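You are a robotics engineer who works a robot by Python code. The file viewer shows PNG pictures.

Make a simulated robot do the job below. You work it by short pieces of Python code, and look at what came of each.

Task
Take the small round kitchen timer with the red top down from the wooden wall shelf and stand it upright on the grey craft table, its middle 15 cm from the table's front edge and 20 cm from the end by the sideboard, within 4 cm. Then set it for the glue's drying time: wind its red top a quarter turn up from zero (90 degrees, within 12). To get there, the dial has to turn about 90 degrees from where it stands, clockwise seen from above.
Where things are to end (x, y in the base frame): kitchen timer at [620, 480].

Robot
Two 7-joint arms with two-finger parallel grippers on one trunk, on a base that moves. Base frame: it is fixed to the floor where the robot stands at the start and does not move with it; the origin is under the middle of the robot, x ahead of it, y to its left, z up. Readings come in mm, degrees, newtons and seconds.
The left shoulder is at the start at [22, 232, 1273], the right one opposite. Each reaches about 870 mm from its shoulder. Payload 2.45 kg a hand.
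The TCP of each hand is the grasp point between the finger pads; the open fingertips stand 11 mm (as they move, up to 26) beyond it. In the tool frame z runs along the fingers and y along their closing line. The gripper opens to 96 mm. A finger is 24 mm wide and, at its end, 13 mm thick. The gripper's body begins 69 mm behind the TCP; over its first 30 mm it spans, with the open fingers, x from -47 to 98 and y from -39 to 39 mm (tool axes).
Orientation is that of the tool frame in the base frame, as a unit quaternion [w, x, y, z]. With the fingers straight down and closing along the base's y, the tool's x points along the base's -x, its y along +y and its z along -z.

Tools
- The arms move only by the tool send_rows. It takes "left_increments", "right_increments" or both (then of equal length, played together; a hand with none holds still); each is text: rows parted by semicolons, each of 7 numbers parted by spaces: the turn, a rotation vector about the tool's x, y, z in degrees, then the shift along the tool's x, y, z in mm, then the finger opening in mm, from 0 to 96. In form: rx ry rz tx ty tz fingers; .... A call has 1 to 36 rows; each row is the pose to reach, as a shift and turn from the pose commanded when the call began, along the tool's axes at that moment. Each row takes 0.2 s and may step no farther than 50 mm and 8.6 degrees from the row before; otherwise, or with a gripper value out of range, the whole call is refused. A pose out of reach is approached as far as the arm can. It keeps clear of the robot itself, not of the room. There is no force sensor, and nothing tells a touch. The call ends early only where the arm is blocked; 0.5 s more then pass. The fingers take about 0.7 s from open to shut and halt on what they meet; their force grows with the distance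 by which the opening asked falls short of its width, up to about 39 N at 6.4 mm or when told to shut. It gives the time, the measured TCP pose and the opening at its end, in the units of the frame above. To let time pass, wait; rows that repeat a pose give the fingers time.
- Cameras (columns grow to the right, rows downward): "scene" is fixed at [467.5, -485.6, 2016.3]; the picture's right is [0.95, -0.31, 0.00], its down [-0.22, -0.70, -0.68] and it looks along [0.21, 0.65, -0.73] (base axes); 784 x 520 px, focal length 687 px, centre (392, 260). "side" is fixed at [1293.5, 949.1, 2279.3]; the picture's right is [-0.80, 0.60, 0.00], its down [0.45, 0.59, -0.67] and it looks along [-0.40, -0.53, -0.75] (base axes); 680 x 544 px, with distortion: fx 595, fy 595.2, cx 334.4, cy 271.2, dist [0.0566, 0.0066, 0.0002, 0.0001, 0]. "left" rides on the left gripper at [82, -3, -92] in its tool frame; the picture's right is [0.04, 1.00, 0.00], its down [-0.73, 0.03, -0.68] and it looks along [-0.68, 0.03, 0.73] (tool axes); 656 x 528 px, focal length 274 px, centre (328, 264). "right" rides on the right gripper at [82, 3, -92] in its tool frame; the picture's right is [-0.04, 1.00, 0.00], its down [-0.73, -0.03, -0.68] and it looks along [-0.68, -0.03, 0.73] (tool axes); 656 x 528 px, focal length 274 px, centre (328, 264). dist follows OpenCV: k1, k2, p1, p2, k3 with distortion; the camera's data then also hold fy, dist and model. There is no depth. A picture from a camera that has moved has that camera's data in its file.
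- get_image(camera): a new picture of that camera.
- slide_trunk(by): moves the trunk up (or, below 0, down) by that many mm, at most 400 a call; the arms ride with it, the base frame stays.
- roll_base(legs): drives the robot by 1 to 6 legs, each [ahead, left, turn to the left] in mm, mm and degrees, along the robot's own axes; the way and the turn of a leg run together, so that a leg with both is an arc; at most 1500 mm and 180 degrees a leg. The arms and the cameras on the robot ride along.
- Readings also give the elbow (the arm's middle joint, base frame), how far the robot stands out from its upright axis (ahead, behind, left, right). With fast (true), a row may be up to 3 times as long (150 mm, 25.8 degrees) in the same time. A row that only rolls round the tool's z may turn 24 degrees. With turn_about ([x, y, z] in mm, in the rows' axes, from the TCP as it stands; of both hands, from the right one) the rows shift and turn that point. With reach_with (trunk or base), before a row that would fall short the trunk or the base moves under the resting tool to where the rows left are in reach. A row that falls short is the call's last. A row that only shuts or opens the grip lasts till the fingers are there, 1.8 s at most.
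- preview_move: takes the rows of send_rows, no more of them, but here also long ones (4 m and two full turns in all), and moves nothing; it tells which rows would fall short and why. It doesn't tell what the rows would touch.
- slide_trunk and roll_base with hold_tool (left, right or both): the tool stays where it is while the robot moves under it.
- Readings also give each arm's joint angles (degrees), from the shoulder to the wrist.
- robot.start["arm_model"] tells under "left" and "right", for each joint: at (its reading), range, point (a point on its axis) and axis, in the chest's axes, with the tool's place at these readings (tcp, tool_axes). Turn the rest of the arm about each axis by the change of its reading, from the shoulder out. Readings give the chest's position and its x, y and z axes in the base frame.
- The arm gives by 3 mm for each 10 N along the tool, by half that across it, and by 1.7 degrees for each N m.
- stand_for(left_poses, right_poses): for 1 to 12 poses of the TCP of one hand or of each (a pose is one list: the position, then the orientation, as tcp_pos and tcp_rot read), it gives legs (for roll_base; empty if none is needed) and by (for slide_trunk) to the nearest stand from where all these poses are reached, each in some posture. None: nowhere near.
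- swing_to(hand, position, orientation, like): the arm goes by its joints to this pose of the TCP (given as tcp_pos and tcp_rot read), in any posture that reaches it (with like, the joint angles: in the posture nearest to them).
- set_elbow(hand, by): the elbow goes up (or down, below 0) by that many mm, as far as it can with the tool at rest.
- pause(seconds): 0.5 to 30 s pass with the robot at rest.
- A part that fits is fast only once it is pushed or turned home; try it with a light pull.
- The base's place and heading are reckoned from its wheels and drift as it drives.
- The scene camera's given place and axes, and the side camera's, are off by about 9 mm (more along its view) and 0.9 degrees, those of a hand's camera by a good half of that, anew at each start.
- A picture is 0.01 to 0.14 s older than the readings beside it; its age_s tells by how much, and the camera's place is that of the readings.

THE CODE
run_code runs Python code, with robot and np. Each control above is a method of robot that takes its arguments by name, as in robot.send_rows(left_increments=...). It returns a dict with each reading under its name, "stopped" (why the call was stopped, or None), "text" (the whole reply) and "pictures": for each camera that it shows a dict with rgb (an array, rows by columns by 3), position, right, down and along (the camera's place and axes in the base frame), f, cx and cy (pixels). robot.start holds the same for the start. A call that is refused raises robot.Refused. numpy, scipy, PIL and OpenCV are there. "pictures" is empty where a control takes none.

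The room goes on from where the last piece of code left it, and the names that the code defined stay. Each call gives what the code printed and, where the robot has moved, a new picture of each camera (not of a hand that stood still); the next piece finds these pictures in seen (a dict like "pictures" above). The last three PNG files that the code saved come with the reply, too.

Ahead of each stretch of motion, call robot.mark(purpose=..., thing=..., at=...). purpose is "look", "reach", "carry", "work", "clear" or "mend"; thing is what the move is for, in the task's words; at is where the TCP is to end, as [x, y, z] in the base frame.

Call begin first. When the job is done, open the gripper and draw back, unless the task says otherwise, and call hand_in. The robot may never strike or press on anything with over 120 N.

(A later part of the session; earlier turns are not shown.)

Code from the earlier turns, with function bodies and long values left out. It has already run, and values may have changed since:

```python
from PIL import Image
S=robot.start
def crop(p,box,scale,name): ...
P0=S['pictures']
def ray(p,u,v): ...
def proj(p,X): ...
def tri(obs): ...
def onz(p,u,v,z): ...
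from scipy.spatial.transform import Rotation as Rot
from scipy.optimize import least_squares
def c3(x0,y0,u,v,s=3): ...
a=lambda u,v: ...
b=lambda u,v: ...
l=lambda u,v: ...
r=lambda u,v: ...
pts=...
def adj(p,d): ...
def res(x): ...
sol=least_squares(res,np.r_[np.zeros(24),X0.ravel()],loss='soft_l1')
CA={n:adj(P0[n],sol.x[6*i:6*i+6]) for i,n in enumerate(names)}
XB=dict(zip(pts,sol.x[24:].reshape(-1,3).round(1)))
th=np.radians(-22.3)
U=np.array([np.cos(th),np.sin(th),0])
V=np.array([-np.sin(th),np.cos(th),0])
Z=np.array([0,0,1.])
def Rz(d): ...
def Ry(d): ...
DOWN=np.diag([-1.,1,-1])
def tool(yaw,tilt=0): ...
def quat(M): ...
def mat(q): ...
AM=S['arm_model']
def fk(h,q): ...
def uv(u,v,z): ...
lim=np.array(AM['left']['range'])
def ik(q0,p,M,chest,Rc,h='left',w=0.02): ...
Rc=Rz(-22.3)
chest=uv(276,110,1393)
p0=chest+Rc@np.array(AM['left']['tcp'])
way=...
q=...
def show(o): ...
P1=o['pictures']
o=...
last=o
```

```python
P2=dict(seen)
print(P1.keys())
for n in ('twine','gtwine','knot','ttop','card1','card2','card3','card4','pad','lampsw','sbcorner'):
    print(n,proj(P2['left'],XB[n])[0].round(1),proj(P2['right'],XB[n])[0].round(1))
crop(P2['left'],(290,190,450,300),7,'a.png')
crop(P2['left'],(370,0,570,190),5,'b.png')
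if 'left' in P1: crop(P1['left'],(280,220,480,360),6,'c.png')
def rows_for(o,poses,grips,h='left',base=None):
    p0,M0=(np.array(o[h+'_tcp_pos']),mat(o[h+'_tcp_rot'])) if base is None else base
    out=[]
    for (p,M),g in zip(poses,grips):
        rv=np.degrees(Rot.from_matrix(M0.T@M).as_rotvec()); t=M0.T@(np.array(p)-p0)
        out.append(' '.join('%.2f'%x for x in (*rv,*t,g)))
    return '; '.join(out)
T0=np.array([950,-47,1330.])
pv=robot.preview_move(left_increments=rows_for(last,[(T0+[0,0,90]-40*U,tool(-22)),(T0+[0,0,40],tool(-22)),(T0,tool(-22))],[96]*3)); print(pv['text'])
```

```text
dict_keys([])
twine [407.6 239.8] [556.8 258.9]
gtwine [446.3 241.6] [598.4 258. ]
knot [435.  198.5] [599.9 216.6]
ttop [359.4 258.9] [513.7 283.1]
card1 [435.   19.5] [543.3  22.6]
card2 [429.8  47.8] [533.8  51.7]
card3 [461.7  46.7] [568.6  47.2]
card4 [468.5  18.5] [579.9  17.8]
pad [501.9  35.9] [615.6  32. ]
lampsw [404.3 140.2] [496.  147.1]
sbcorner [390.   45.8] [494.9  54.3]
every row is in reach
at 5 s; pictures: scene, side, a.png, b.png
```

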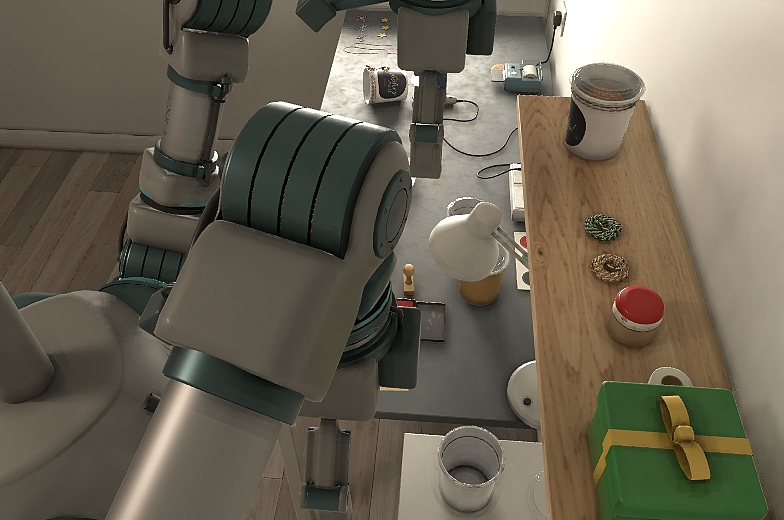

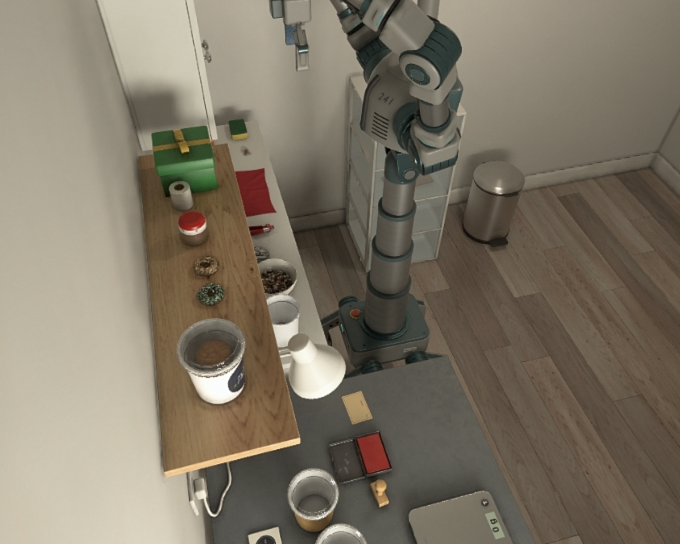

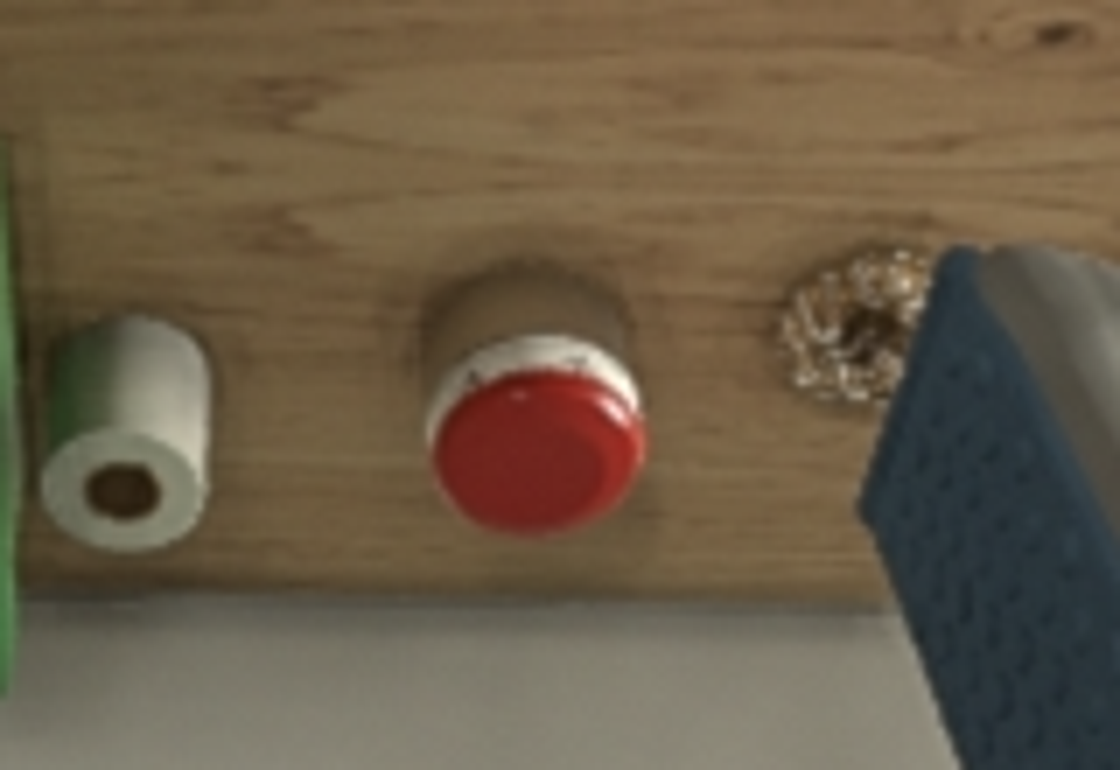

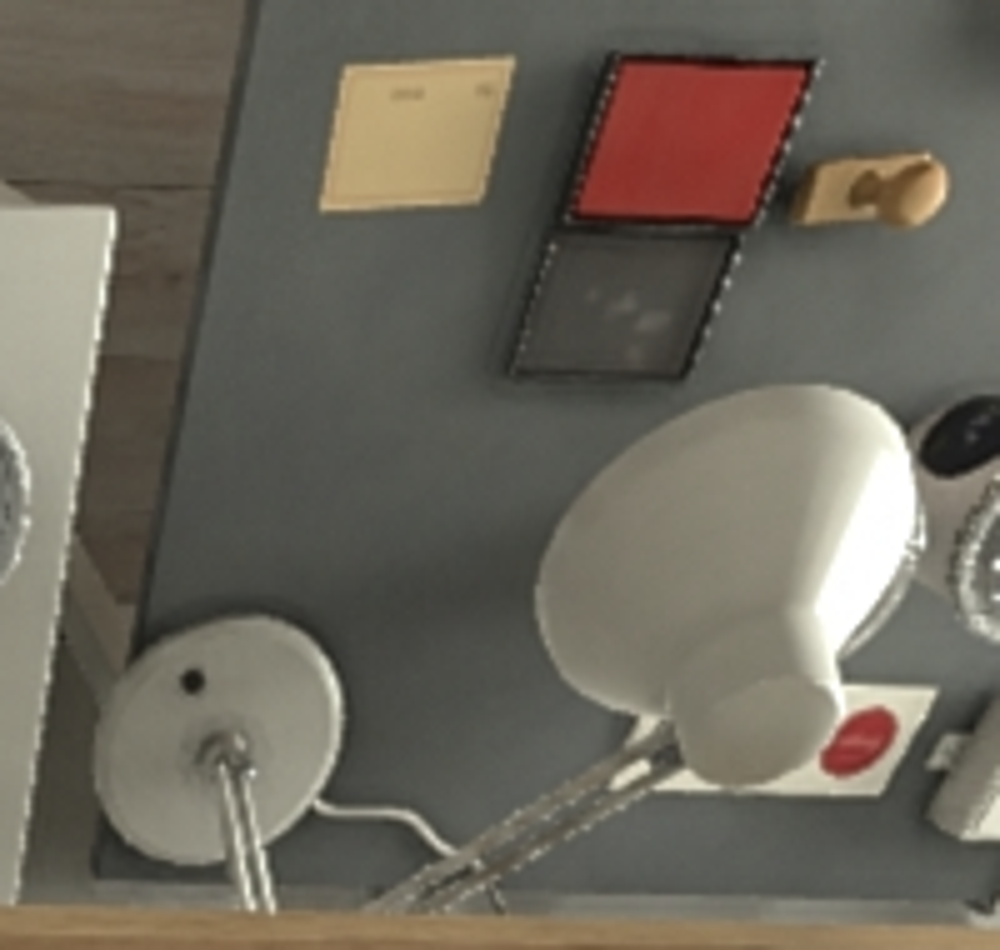

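```python
l2=lambda u,v:c3(370,0,u,v,5); l3=lambda u,v:c3(290,190,u,v,7)
obs2={'left':{'card1':l2(345,64),'card2':l2(319,212),'card3':l2(483,203),'card4':l2(516,56),'pad':l2(693,141),'lampsw':l2(192,681),'sbcorner':l2(116,208),'knot':l3(1053,33),'twine':l3(870,326),'ttop':l3(530,464),'knob':l2(912,194)},
'right':{'card1':(547,16),'card2':(538,46),'card3':(574,41),'card4':(586,10.5),'sbcorner':(498.5,49.5),'lampsw':(499.5,143),'twine':(564,255.5),'gtwine':(606.5,254)}}
def recal(p,n):
    # apply the start's camera correction in the camera's own frame
    B0=np.c_[P0[n]['right'],P0[n]['down'],P0[n]['along']]; B1=np.c_[CA[n]['right'],CA[n]['down'],CA[n]['along']]
    B=np.c_[p['right'],p['down'],p['along']]; q=dict(p)
    q['position']=p['position']+B@(B0.T@(CA[n]['position']-P0[n]['position']))
    Bn=B@(B0.T@B1); q['right'],q['down'],q['along']=Bn.T; return q
c0=np.array([274,-48,0.])
def w2o(X,d): return (np.atleast_2d(X)-c0)@Rz(d[2]).T+c0+[d[0],d[1],0]
def res2(d):
    return np.concatenate([proj(recal(P2[n],n),w2o(XB[k],d))[0]-p for n in obs2 for k,p in obs2[n].items()])
s2=least_squares(res2,np.zeros(3)); print(s2.x, s2.fun.round(1))
DR=s2.x
print('timer',w2o(XB['ttop'],DR),'target',w2o([620,480,747],DR))
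```

```text
[-4.24733723  3.40275501  0.79535747] [-0.2  0.6 -0.1 -0.2 -0.5 -0.2 -0.3  0.4 -1.5  0.2  0.3  0.2  0.3 -0.6
  1.7 -1.6  0.2 -1.   0.4 -1.   0.   0.4  0.2  0.6 -0.2  0.3 -0.8  0.1
 -1.4  0.5 -0.2  0.   0.4  0.6  0.3 -0.3  0.4 -0.1]
timer [[ 946.16943787  -33.90676502 1330.6       ]] target [[608.39007352 488.1547649  747.        ]]
at 5 s; pictures: none, as the robot has not moved
```

```python
def ease(n):
    s=np.arange(1,n+1)/n; return 0.5-0.5*np.cos(np.pi*s)
def bez(ctrl,s):
    P=[np.array(c,float) for c in ctrl]
    while len(P)>1: P=[(1-s)*a_+s*b_ for a_,b_ in zip(P[:-1],P[1:])]
    return P[0]
def along(ctrl,n,prof=ease):
    ss=np.linspace(0,1,400); pp=np.array([bez(ctrl,s) for s in ss]); d=np.r_[0,np.cumsum(np.linalg.norm(np.diff(pp[:,:3],axis=0),axis=1))]
    return [bez(ctrl,np.interp(e*d[-1],d,ss)) for e in prof(n)]
T=np.array([946.2,-33.9,1330.6])
pa=np.array(last['left_tcp_pos']); pb=T-18*U+[0,0,62]
path=along([pa,pa+0.75*(pb-pa)*[1,1,0.55],pb],14)
print(np.round(np.linalg.norm(np.diff([pa]+path,axis=0),axis=1)))
rows=rows_for(last,[(p,tool(-22)) for p in path],np.linspace(96,90,14))
print(robot.preview_move(left_increments=rows)['text'])
robot.mark(purpose='reach',thing='kitchen timer',at=[946,-34,1330])
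last=robot.send_rows(left_increments=rows); show(last)
```

```text
[ 5. 14. 23. 31. 37. 41. 43. 43. 41. 37. 31. 23. 14.  5.]
every row is in reach
time: 8.6
left_tcp_pos: [929.6, -27.5, 1396.6]
left_tcp_rot: [-0.001, 0.19, 0.982, -0.002]
left_grip_width: 90.7
left_joint angles: [124.0, 25.8, -122.2, 54.9, -56.5, 95.4, -158.0]
left_elbow: [679.2, 169.3, 1560.2]
right_tcp_pos: [514.3, -250.1, 1612.7]
right_tcp_rot: [0.0, 0.191, 0.982, 0.001]
right_grip_width: 96.2
right_joint angles: [147.4, 26.1, -89.9, 85.9, -36.5, 115.0, -107.3]
right_elbow: [319.8, -451.2, 1666.6]
left joints allow a turn about the tool's z of: [10.0, -330.0]
trunk travel left (down, up): [-560.0, 7.0]
robot x, y, heading: [274.3, -48.3, -22.0]
stands out: [649.0, 305.0, 438.0, 421.0]
chest position: [277.4, -49.7, 1392.1]
chest axes: [[0.9274, -0.374, -0.003], [0.374, 0.9274, -0.0006], [0.003, -0.0006, 1.0]]
at 9 s; pictures: scene, left, side
```

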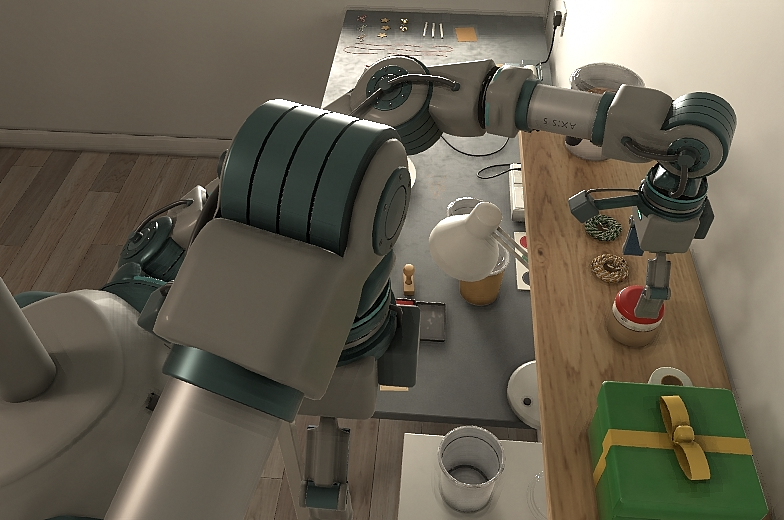

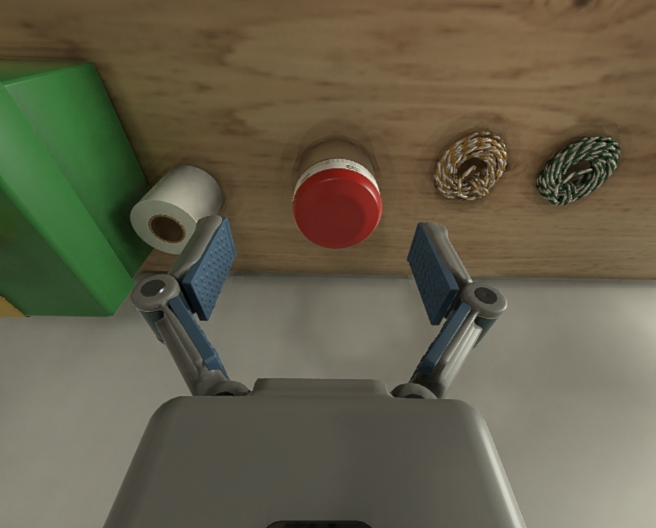

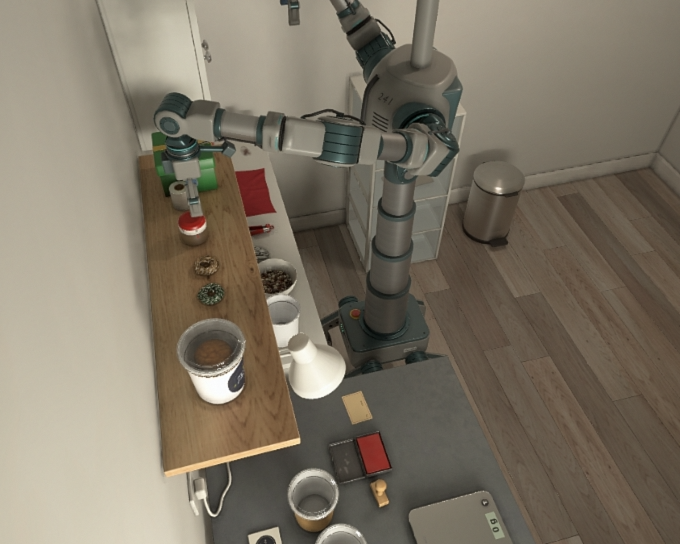

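```python
P3=dict(seen); o3=last
crop(P3['left'],(275,120,400,260),8,'a.png')
crop(P3['left'],(120,190,520,410),3,'b.png')
crop(P0['scene'],(595,275,675,355),12,'c.png')
M=mat(last['left_tcp_rot']); p=np.array(last['left_tcp_pos'])
print(M.T@(P3['left']['position']-p))
for x in(-12,12):
  for y in(-45.3,45.3):
    for z in (13,-20): print(x,y,z,proj(P3['left'],p+M@[x,y,z])[0].round(1))
```

```text
[ 82.8142181   -4.33326543 -93.18260616]
-12 -45.3 13 [240.9 256.6]
-12 -45.3 -20 [223.  307.8]
-12 45.3 13 [415.3 261.5]
-12 45.3 -20 [433.1 312.5]
12 -45.3 13 [231.6 217. ]
12 -45.3 -20 [208.5 266.9]
12 45.3 13 [428.5 223.3]
12 45.3 -20 [452.2 273.4]
at 9 s; pictures: a.png, b.png, c.png
```

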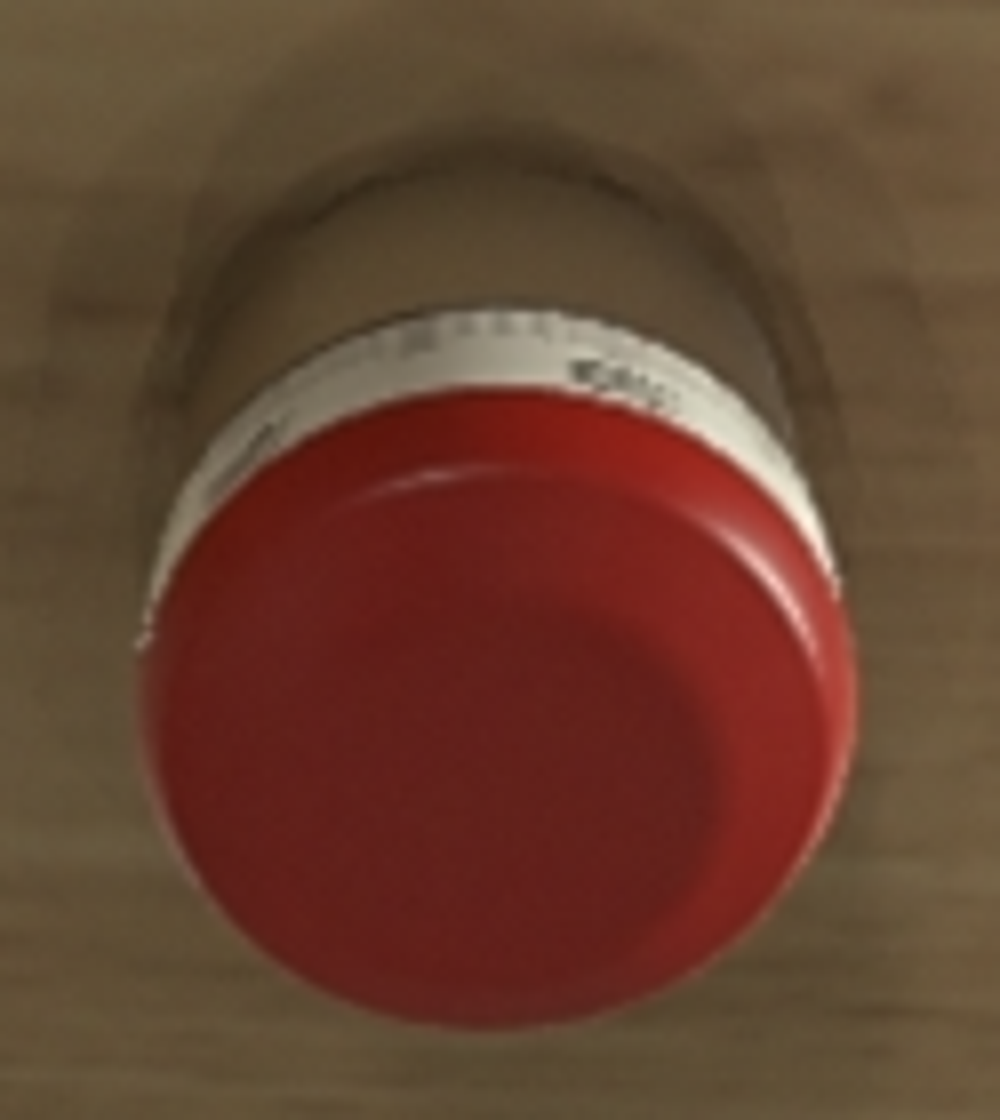

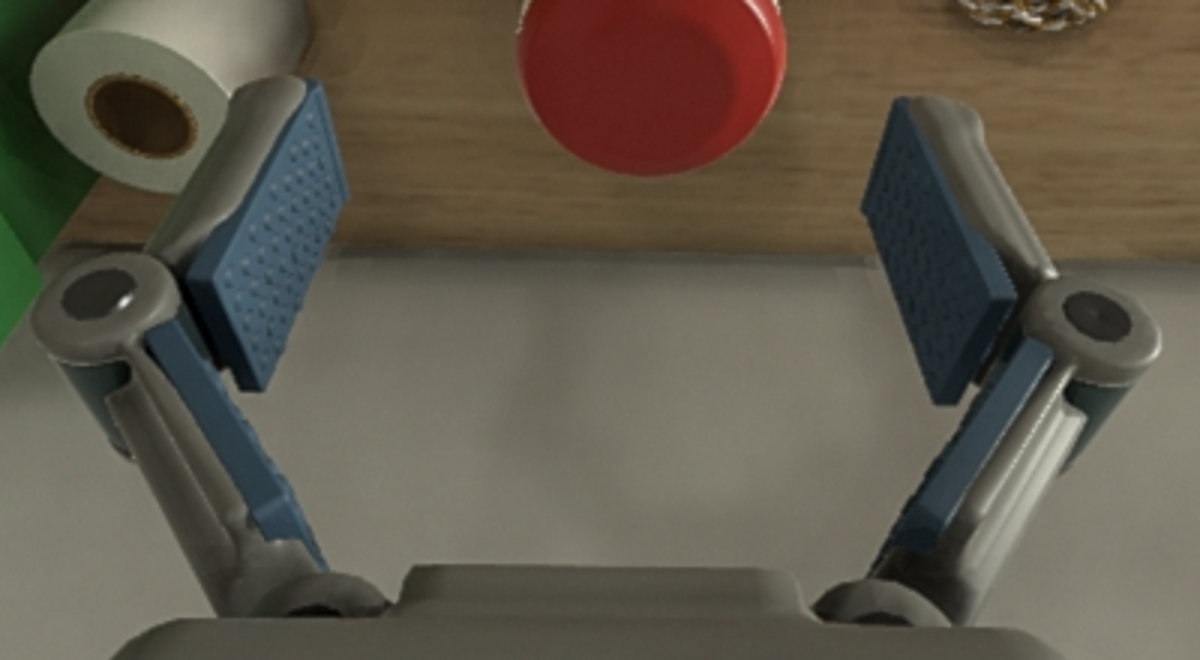

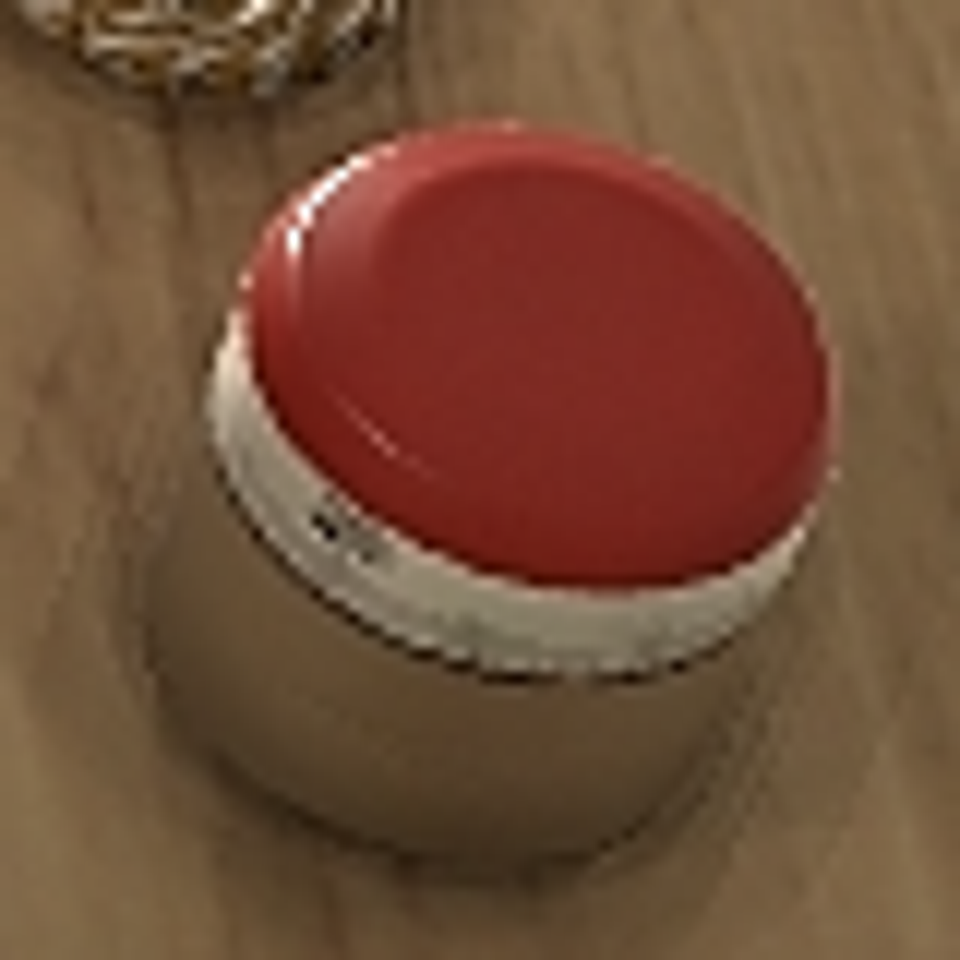

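```python
crop(P0['left'],(170,205,250,335),8,'a.png')
crop(P0['left'],(400,210,480,340),8,'b.png')
im=np.concatenate([P3['left']['rgb'][205:335,170:250],P3['left']['rgb'][205:335,395:475]],1)
Image.fromarray(im).resize((160*8,130*8),Image.BICUBIC).save('c.png')
```

```text
at 9 s; pictures: a.png, b.png, c.png
```

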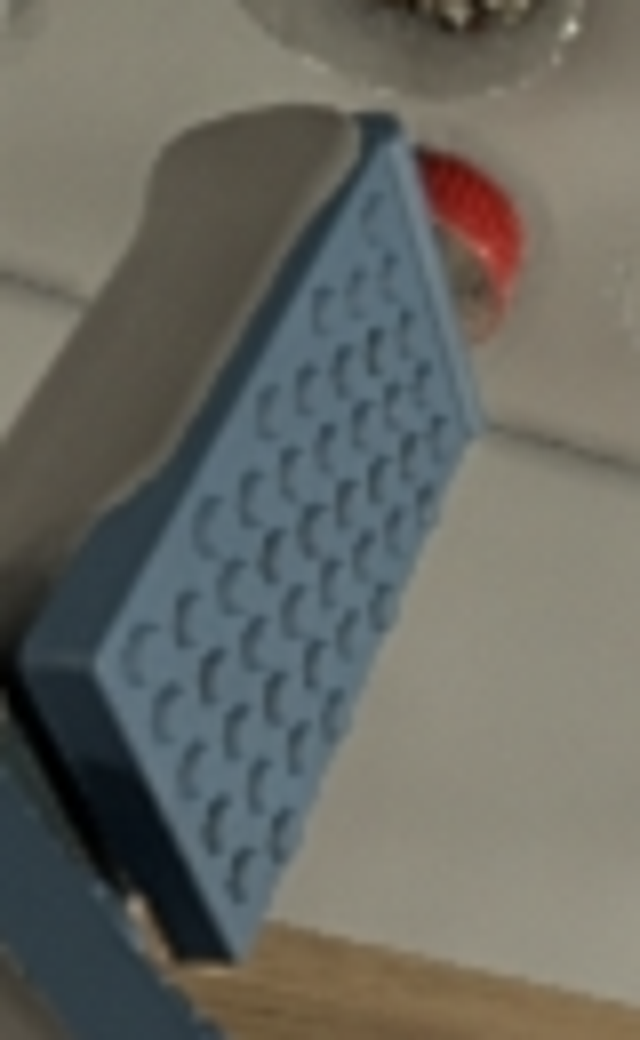

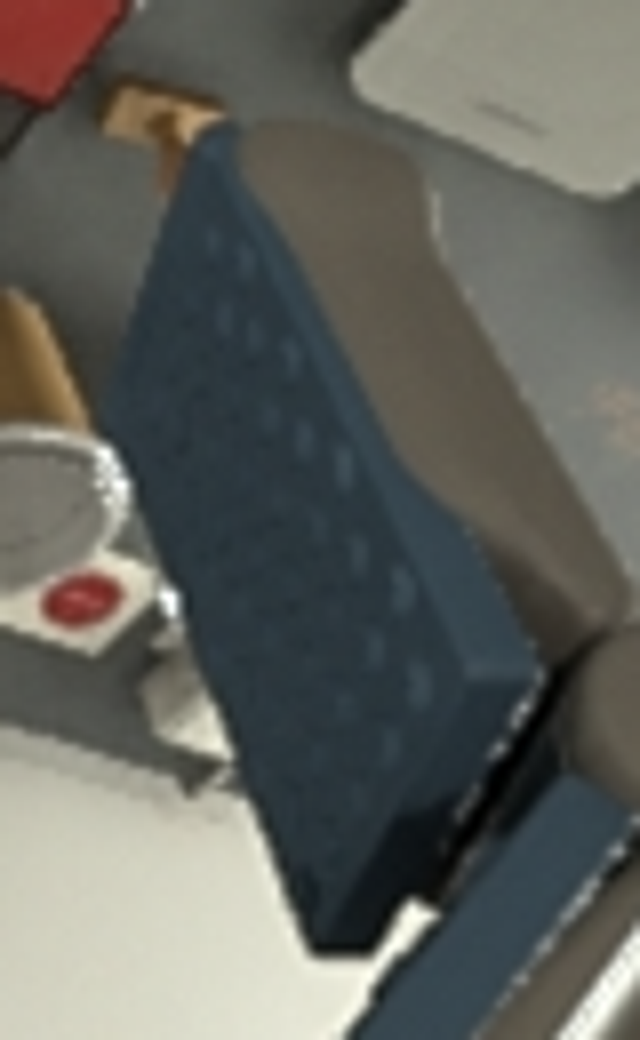

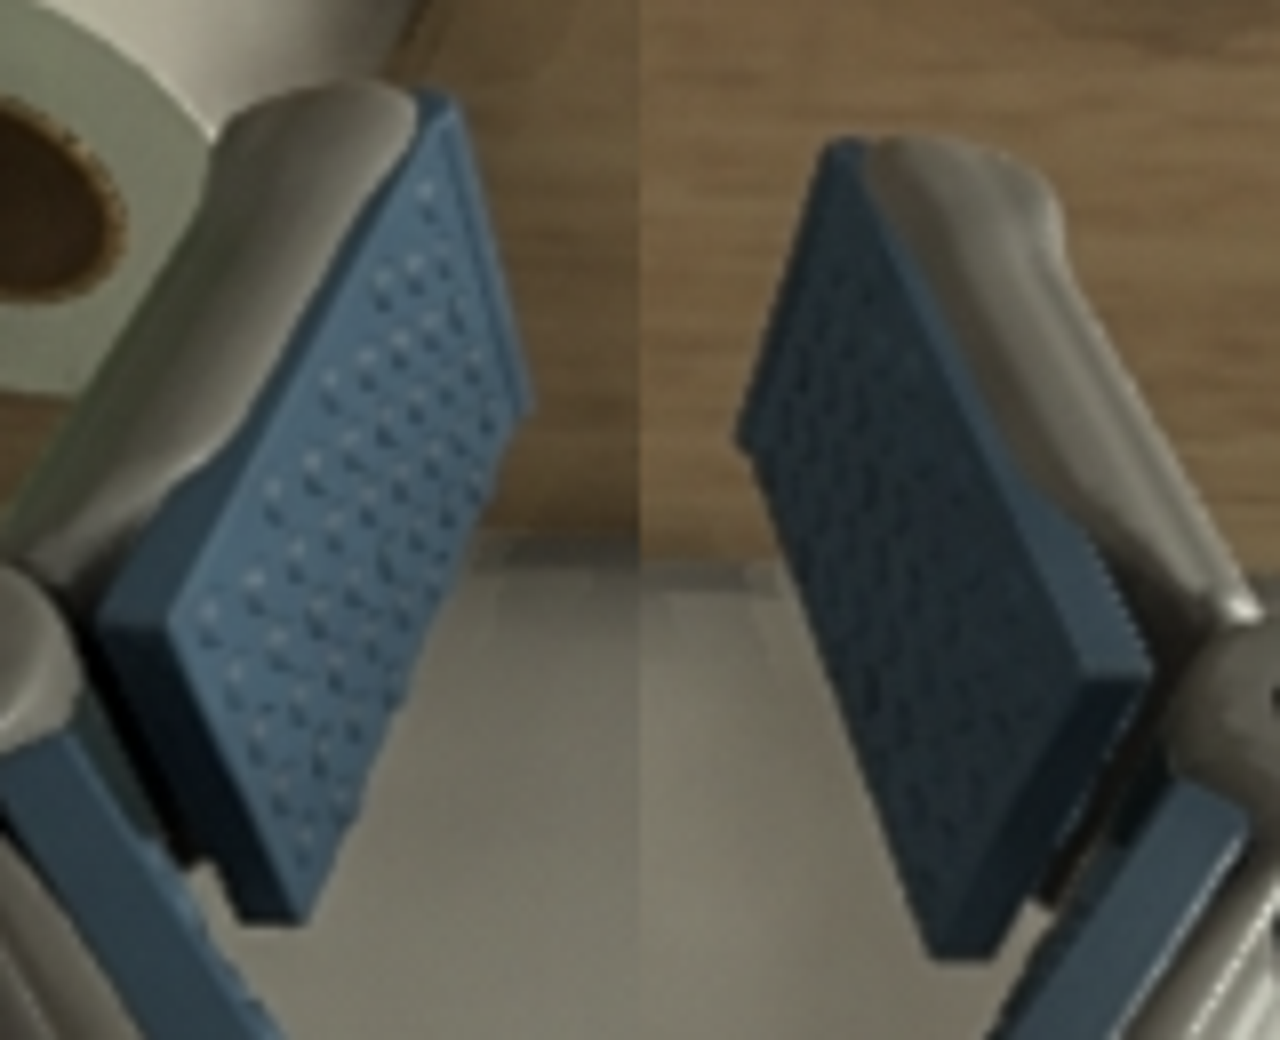

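```python
k8=lambda x0,y0:(lambda u,v:(x0+u/8,y0+v/8))
A_=k8(170,205);B_=k8(400,210);C_=k8(170,205);D_=k8(395-80,205)
pads=[(96.1,{(-1,1,0):A_(400,118),(-1,-1,0):A_(487,428),(-1,1,1):A_(97,665),(-1,-1,1):A_(239,963),(1,1,0):B_(203,128),(1,-1,0):B_(101,412),(1,1,1):B_(468,678),(1,-1,1):B_(312,954)}),
      (90.7,{(-1,1,0):C_(453,95),(-1,-1,0):C_(535,408),(-1,1,1):C_(169,631),(-1,-1,1):C_(302,924),(1,1,0):D_(827,143),(1,-1,0):D_(735,437),(1,1,1):D_(1088,678),(1,-1,1):D_(932,960)})]
def mount(p,o):
    M=mat(o['left_tcp_rot']); t=np.array(o['left_tcp_pos'])
    return M.T@(p['position']-t), M.T@np.c_[p['right'],p['down'],p['along']]
for p_,o_ in((P0['left'],S),(P3['left'],o3)): print(mount(p_,o_))
m_t=np.array([82,-3.3,-92.]); m_B=Rot.from_matrix([mount(P0['left'],S)[1],mount(P3['left'],o3)[1]]).mean().as_matrix()
def hcam(t,M,d):
    B=M@Rot.from_rotvec(np.radians(d[3:6])).as_matrix()@m_B
    return dict(position=t+M@(m_t+d[:3]),right=B[:,0],down=B[:,1],along=B[:,2],f=274.4,cx=328.,cy=264.)
def tool_from_cam(p):
    B=np.c_[p['right'],p['down'],p['along']]; M=B@m_B.T; return p['position']-M@m_t,M
for p_ in (P0['left'],P2['left'],P3['left']): print(tool_from_cam(p_)[0].round(1))
t8=k8(275,120); s12=lambda u,v:(595+u/12,275+v/12)
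circ3={'rb':[t8(*x) for x in[(200,478),(260,402),(340,344),(420,314),(500,308),(580,319),(660,349),(740,410),(800,490)]],
       'rt':[t8(*x) for x in[(170,592),(220,516),(300,440),(400,397),(500,386),(600,396),(700,436),(780,505),(830,585)]],
       'b':[t8(*x) for x in[(230,295),(300,215),(380,176),(490,160),(600,182),(690,240),(750,320)]]}
circS={'rb':[s12(*x) for x in[(225,460),(275,548),(350,612),(450,658),(570,675),(680,662),(760,610)]],
       'rt':[s12(*x) for x in[(250,370),(290,448),(360,512),(450,560),(560,586),(660,588),(750,562),(805,515)]],
       'b':[s12(*x) for x in[(160,680),(230,780),(330,838),(450,866),(560,855),(640,810)]]}
circ2={'rb':[l3(*x) for x in[(440,392),(480,352),(540,335),(590,345),(628,380)]],'rt':[l3(*x) for x in[(445,412),(490,379),(545,369),(600,381),(632,410)]]}
def cres(cam,c,r,z,px):
    a_=np.linspace(0,2*np.pi,721); q=proj(cam,np.c_[c[0]+r*np.cos(a_),c[1]+r*np.sin(a_),np.full(721,z)])
    out=[]
    for p_ in px:
        i=min(np.argmin(((q-p_)**2).sum(1)),719); tt=q[i+1]-q[i]; tt/=np.linalg.norm(tt); d=np.array(p_)-q[i]; out.append(tt[0]*d[1]-tt[1]*d[0])
    return np.array(out)
pts2={k:dict(v) for k,v in pts.items()}
obs3={'twine':(471.5,167),'gtwine':(579.5,171),'knot':(582,2.5)}
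keys=list(pts2)
def o2w(cam,d):
    Rm=Rz(-d[2]); q=dict(cam); q['position']=Rm@(cam['position']-c0-[d[0],d[1],0])+c0
    for k in('right','down','along'): q[k]=Rm@cam[k]
    return q
TL0=(np.array(S['left_tcp_pos']),mat(S['left_tcp_rot'])); TL2=(np.array([653.6,-7.3,1657.3]),mat([-0.002,0.19,0.982,0.0])); TL3=(np.array(o3['left_tcp_pos']),mat(o3['left_tcp_rot']))
def avgpose(a_,b_): return (a_[0]+b_[0])/2, Rot.from_matrix([a_[1],b_[1]]).mean().as_matrix()
TL0=avgpose(TL0,tool_from_cam(P0['left']));TL2=avgpose(TL2,tool_from_cam(P2['left']));TL3=avgpose(TL3,tool_from_cam(P3['left']))
def unpack(x): return dict(sc=x[:6],sd=x[6:12],h=x[12:18],r=x[18:24],dr=x[24:27],pad=x[27:32],tm=x[32:39],e=x[39:57].reshape(3,6),X=x[57:].reshape(-1,3))
def pe(TL,e): return TL[0]+e[:3],Rot.from_rotvec(np.radians(e[3:])).as_matrix()@TL[1]
def res3(x):
    v=unpack(x); out=[]
    cams={'scene':adj(P0['scene'],v['sc']),'side':adj(P0['side'],v['sd']),'left':hcam(*pe(TL0,v['e'][0]),v['h']),'right':adj(P0['right'],v['r'])}
    c2=o2w(hcam(*pe(TL2,v['e'][1]),v['h']),v['dr']); c3_=o2w(hcam(*pe(TL3,v['e'][2]),v['h']),v['dr'])
    for k,Xi in zip(keys,v['X']):
        sg=1.2 if k in('twine','gtwine','ttop','knob') else 0.5
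        for c,p_ in pts2[k].items(): out+=list((proj(cams[c],Xi)[0]-p_)/sg)
        if k in obs2['left']: out+=list((proj(c2,Xi)[0]-obs2['left'][k])/sg)
        if k in obs3: out+=list((proj(c3_,Xi)[0]-obs3[k])/(2*sg))
    hc=hcam(np.zeros(3),np.eye(3),v['h']); w0,w1,ln,z2,dy=v['pad']
    for (g,d),zt_ in zip(pads,(11,z2)):
        for (sy,sx,bs),p_ in d.items():
            out+=list((proj(hc,[sx*(w1 if bs else w0),sy*(g/2+dy*bs),zt_-ln*bs])[0]-p_)/0.7)
    cx_,cy_,r_,zb,zrb,zrt,rb=v['tm']
    for cam,cc in((c3_,circ3),(cams['scene'],circS),(c2,circ2)):
        for k,px in cc.items(): out+=list(cres(cam,(cx_,cy_),rb if k=='b' else r_,{'b':zb,'rb':zrb,'rt':zrt}[k],px)/(1.2 if k=='b' else 0.5))
    for k,s in(('sc',(6,.55)),('sd',(6,.55)),('h',(3.5,.33)),('r',(3.5,.33))): out+=list(v[k][:3]/s[0])+list(v[k][3:]/s[1])
    out+=list((v['e'][:,:3]/0.8).ravel())+list((v['e'][:,3:]/0.15).ravel())+[dy/0.7]
    return np.array(out)
x0=np.r_[sol.x[:12],np.zeros(6),sol.x[18:24],DR,[11.5,11.5,38,13,0],[950,-47,31,1272,1303,1314,31],np.zeros(18),np.array([XB[k] for k in keys]).ravel()]
s3=least_squares(res3,x0,loss='soft_l1',max_nfev=40); v3=unpack(s3.x)
sd3=unpack(np.sqrt(np.diag(np.linalg.inv(s3.jac.T@s3.jac))))
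np.set_printoptions(suppress=True,precision=2)
for k in v3:
    if k!='X': print(k,v3[k],'+-',sd3[k] if k!='e' else '')
print(dict(zip(keys,v3['X'].round(1).tolist()))); print(s3.fun.std(),np.abs(s3.fun).max())
Tc=w2o([*v3['tm'][:2],0],v3['dr'])[0]; print('timer in robot frame',Tc,'target',w2o([620,480,747],v3['dr']))
```

```text
(array([ 80.71584797,  -4.88415203, -92.1520317 ]), array([[ 0.04089992, -0.73585439, -0.6759283 ],
       [ 0.99919992,  0.02944561,  0.0283717 ],
       [-0.0010802 , -0.67648989,  0.73649806]]))
(array([ 82.8142181 ,  -4.33326543, -93.18260616]), array([[ 0.03891031, -0.73298082, -0.67913097],
       [ 0.99919932,  0.02726226,  0.02782874],
       [-0.00175589, -0.67960632,  0.73357017]]))
[ 339.4  179.6 1538.7]
[ 654.8   -9.2 1659. ]
[ 928.6  -28.3 1398. ]
sc [ 2.97 -2.94  0.02  0.41  0.01  0.08] +- [4.71 4.24 3.45 0.17 0.18 0.19]
sd [0.8  0.58 0.92 0.36 0.09 0.14] +- [4.78 5.4  4.9  0.22 0.2  0.22]
h [ 3.18  2.39 -4.23 -0.09 -0.21  0.16] +- [0.42 0.42 0.42 0.13 0.17 0.14]
r [1.19 2.56 0.24 0.36 0.05 0.09] +- [3.18 4.07 3.05 0.29 0.21 0.22]
dr [0.18 0.94 1.17] +- [3.5  3.78 0.29]
pad [11.93 11.19 41.98 13.13  1.48] +- [0.2  0.16 0.28 0.22 0.22]
tm [ 950.43  -41.23   30.73 1275.9  1310.45 1325.22   31.11] +- [3.84 2.78 0.34 2.82 1.96 1.85 0.83]
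e [[-0.12 -0.07  0.01  0.01  0.07 -0.05]
 [-0.06  0.45 -0.3  -0.03 -0.07  0.05]
 [ 0.06 -0.45  0.25  0.   -0.01  0.02]] +- 
{'tcorner': [404.7, 356.0, 751.4], 'card1': [690.3, 294.3, 752.0], 'card2': [748.2, 274.5, 752.2], 'card3': [776.7, 361.3, 752.6], 'card4': [719.2, 380.6, 751.6], 'pad': [787.1, 463.8, 764.2], 'btn': [648.2, 731.3, 773.5], 'lcd': [669.0, 782.5, 770.4], 'knob': [842.7, 553.7, 815.1], 'sbcorner': [701.2, 162.3, 783.9], 'lampsw': [970.5, 161.0, 774.6], 'twine': [977.6, 62.9, 1281.8], 'gtwine': [1011.0, 142.4, 1282.2], 'knot': [900.1, 127.8, 1275.0], 'shF': [1045.2, 525.3, 1272.9], 'ttop': [950.7, -42.6, 1332.5]}
0.5525901885590888 2.251096248415706
timer in robot frame [950.33 -26.54   0.  ] target [[609.37 487.86 747.  ]]
at 9 s; pictures: none, as the robot has not moved
```

```python
base=(TL3[0],tool(-22))
pa=TL3[0]; pb=np.array([Tc[0],Tc[1],1336.3])
path=along([pa,[pb[0],pb[1],pa[2]-22],pb],6)
rows=rows_for(last,[(p,tool(-22)) for p in path],np.linspace(90,78,7)[1:],base=base)
robot.mark(purpose='reach',thing='kitchen timer',at=[round(x) for x in pb])
last=robot.send_rows(left_increments=rows); show(last); print(pb)
P4=last['pictures']; o4=last
print(tool_from_cam(P4['left'])[0])
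crop(P4['left'],(215,160,445,350),5,'a.png')
```

```text
time: 10.0
left_tcp_pos: [951.1, -24.6, 1333.0]
left_tcp_rot: [0.0, 0.19, 0.982, 0.002]
left_grip_width: 77.8
left_joint angles: [117.9, 26.5, -122.4, 54.6, -59.4, 89.9, -159.0]
left_elbow: [693.2, 169.4, 1531.6]
right_tcp_pos: [514.7, -250.0, 1612.7]
right_tcp_rot: [-0.001, 0.191, 0.982, 0.001]
right_grip_width: 96.2
right_joint angles: [147.4, 26.1, -89.9, 85.9, -36.5, 115.0, -107.3]
right_elbow: [317.0, -451.7, 1665.0]
left joints allow a turn about the tool's z of: [10.0, -340.0]
trunk travel left (down, up): [-560.0, 7.0]
robot x, y, heading: [274.3, -48.3, -22.0]
stands out: [669.0, 305.0, 442.0, 421.0]
chest position: [277.9, -49.6, 1392.1]
chest axes: [[0.9274, -0.374, -0.0033], [0.374, 0.9274, -0.0008], [0.0034, -0.0005, 1.0]]
[ 950.33  -26.54 1336.3 ]
Traceback (most recent call last):
  File "code14", line 9, in <module>
    print(tool_from_cam(P4['left'])[0])
                        ~~^^^^^^^^
KeyError: 'left'
at 10 s; pictures: scene, left, side
```

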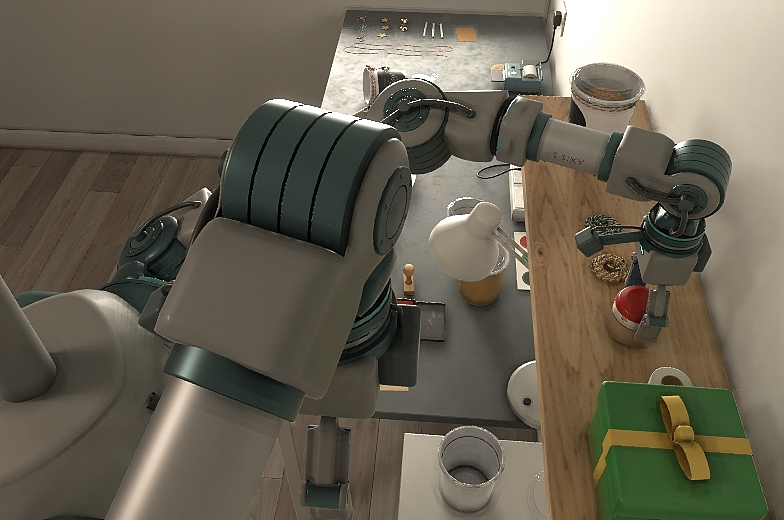

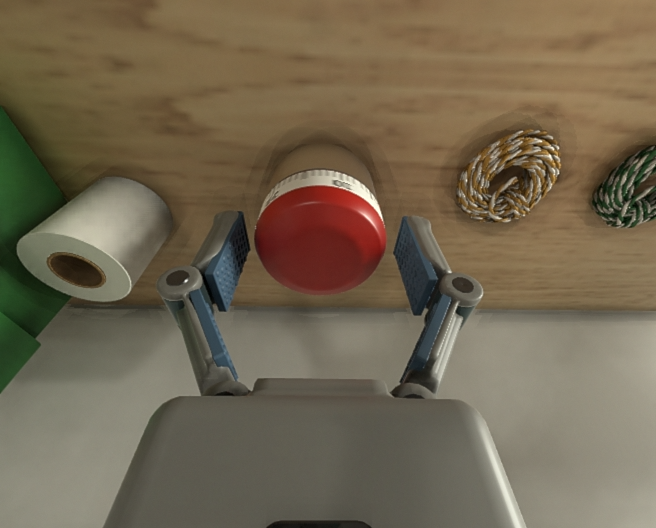

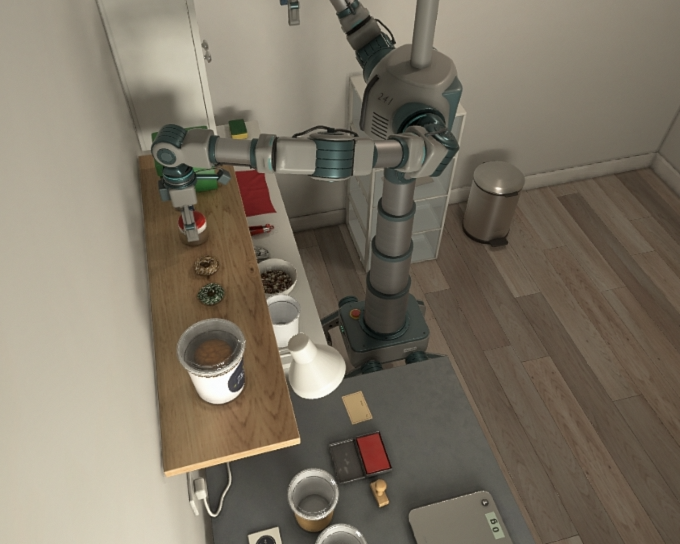

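```python
P4=dict(seen); o4=last
print(tool_from_cam(P4['left'])[0])
crop(P4['left'],(240,130,400,305),7,'a.png')
crop(P4['scene'],(595,265,685,355),10,'b.png')
im=np.concatenate([P4['left']['rgb'][200:330,190:270],P4['left']['rgb'][200:330,380:460]],1)
Image.fromarray(im).resize((160*8,130*8),Image.BICUBIC).save('c.png')
```

```text
[ 951.3   -26.52 1333.77]
at 10 s; pictures: a.png, b.png, c.png
```

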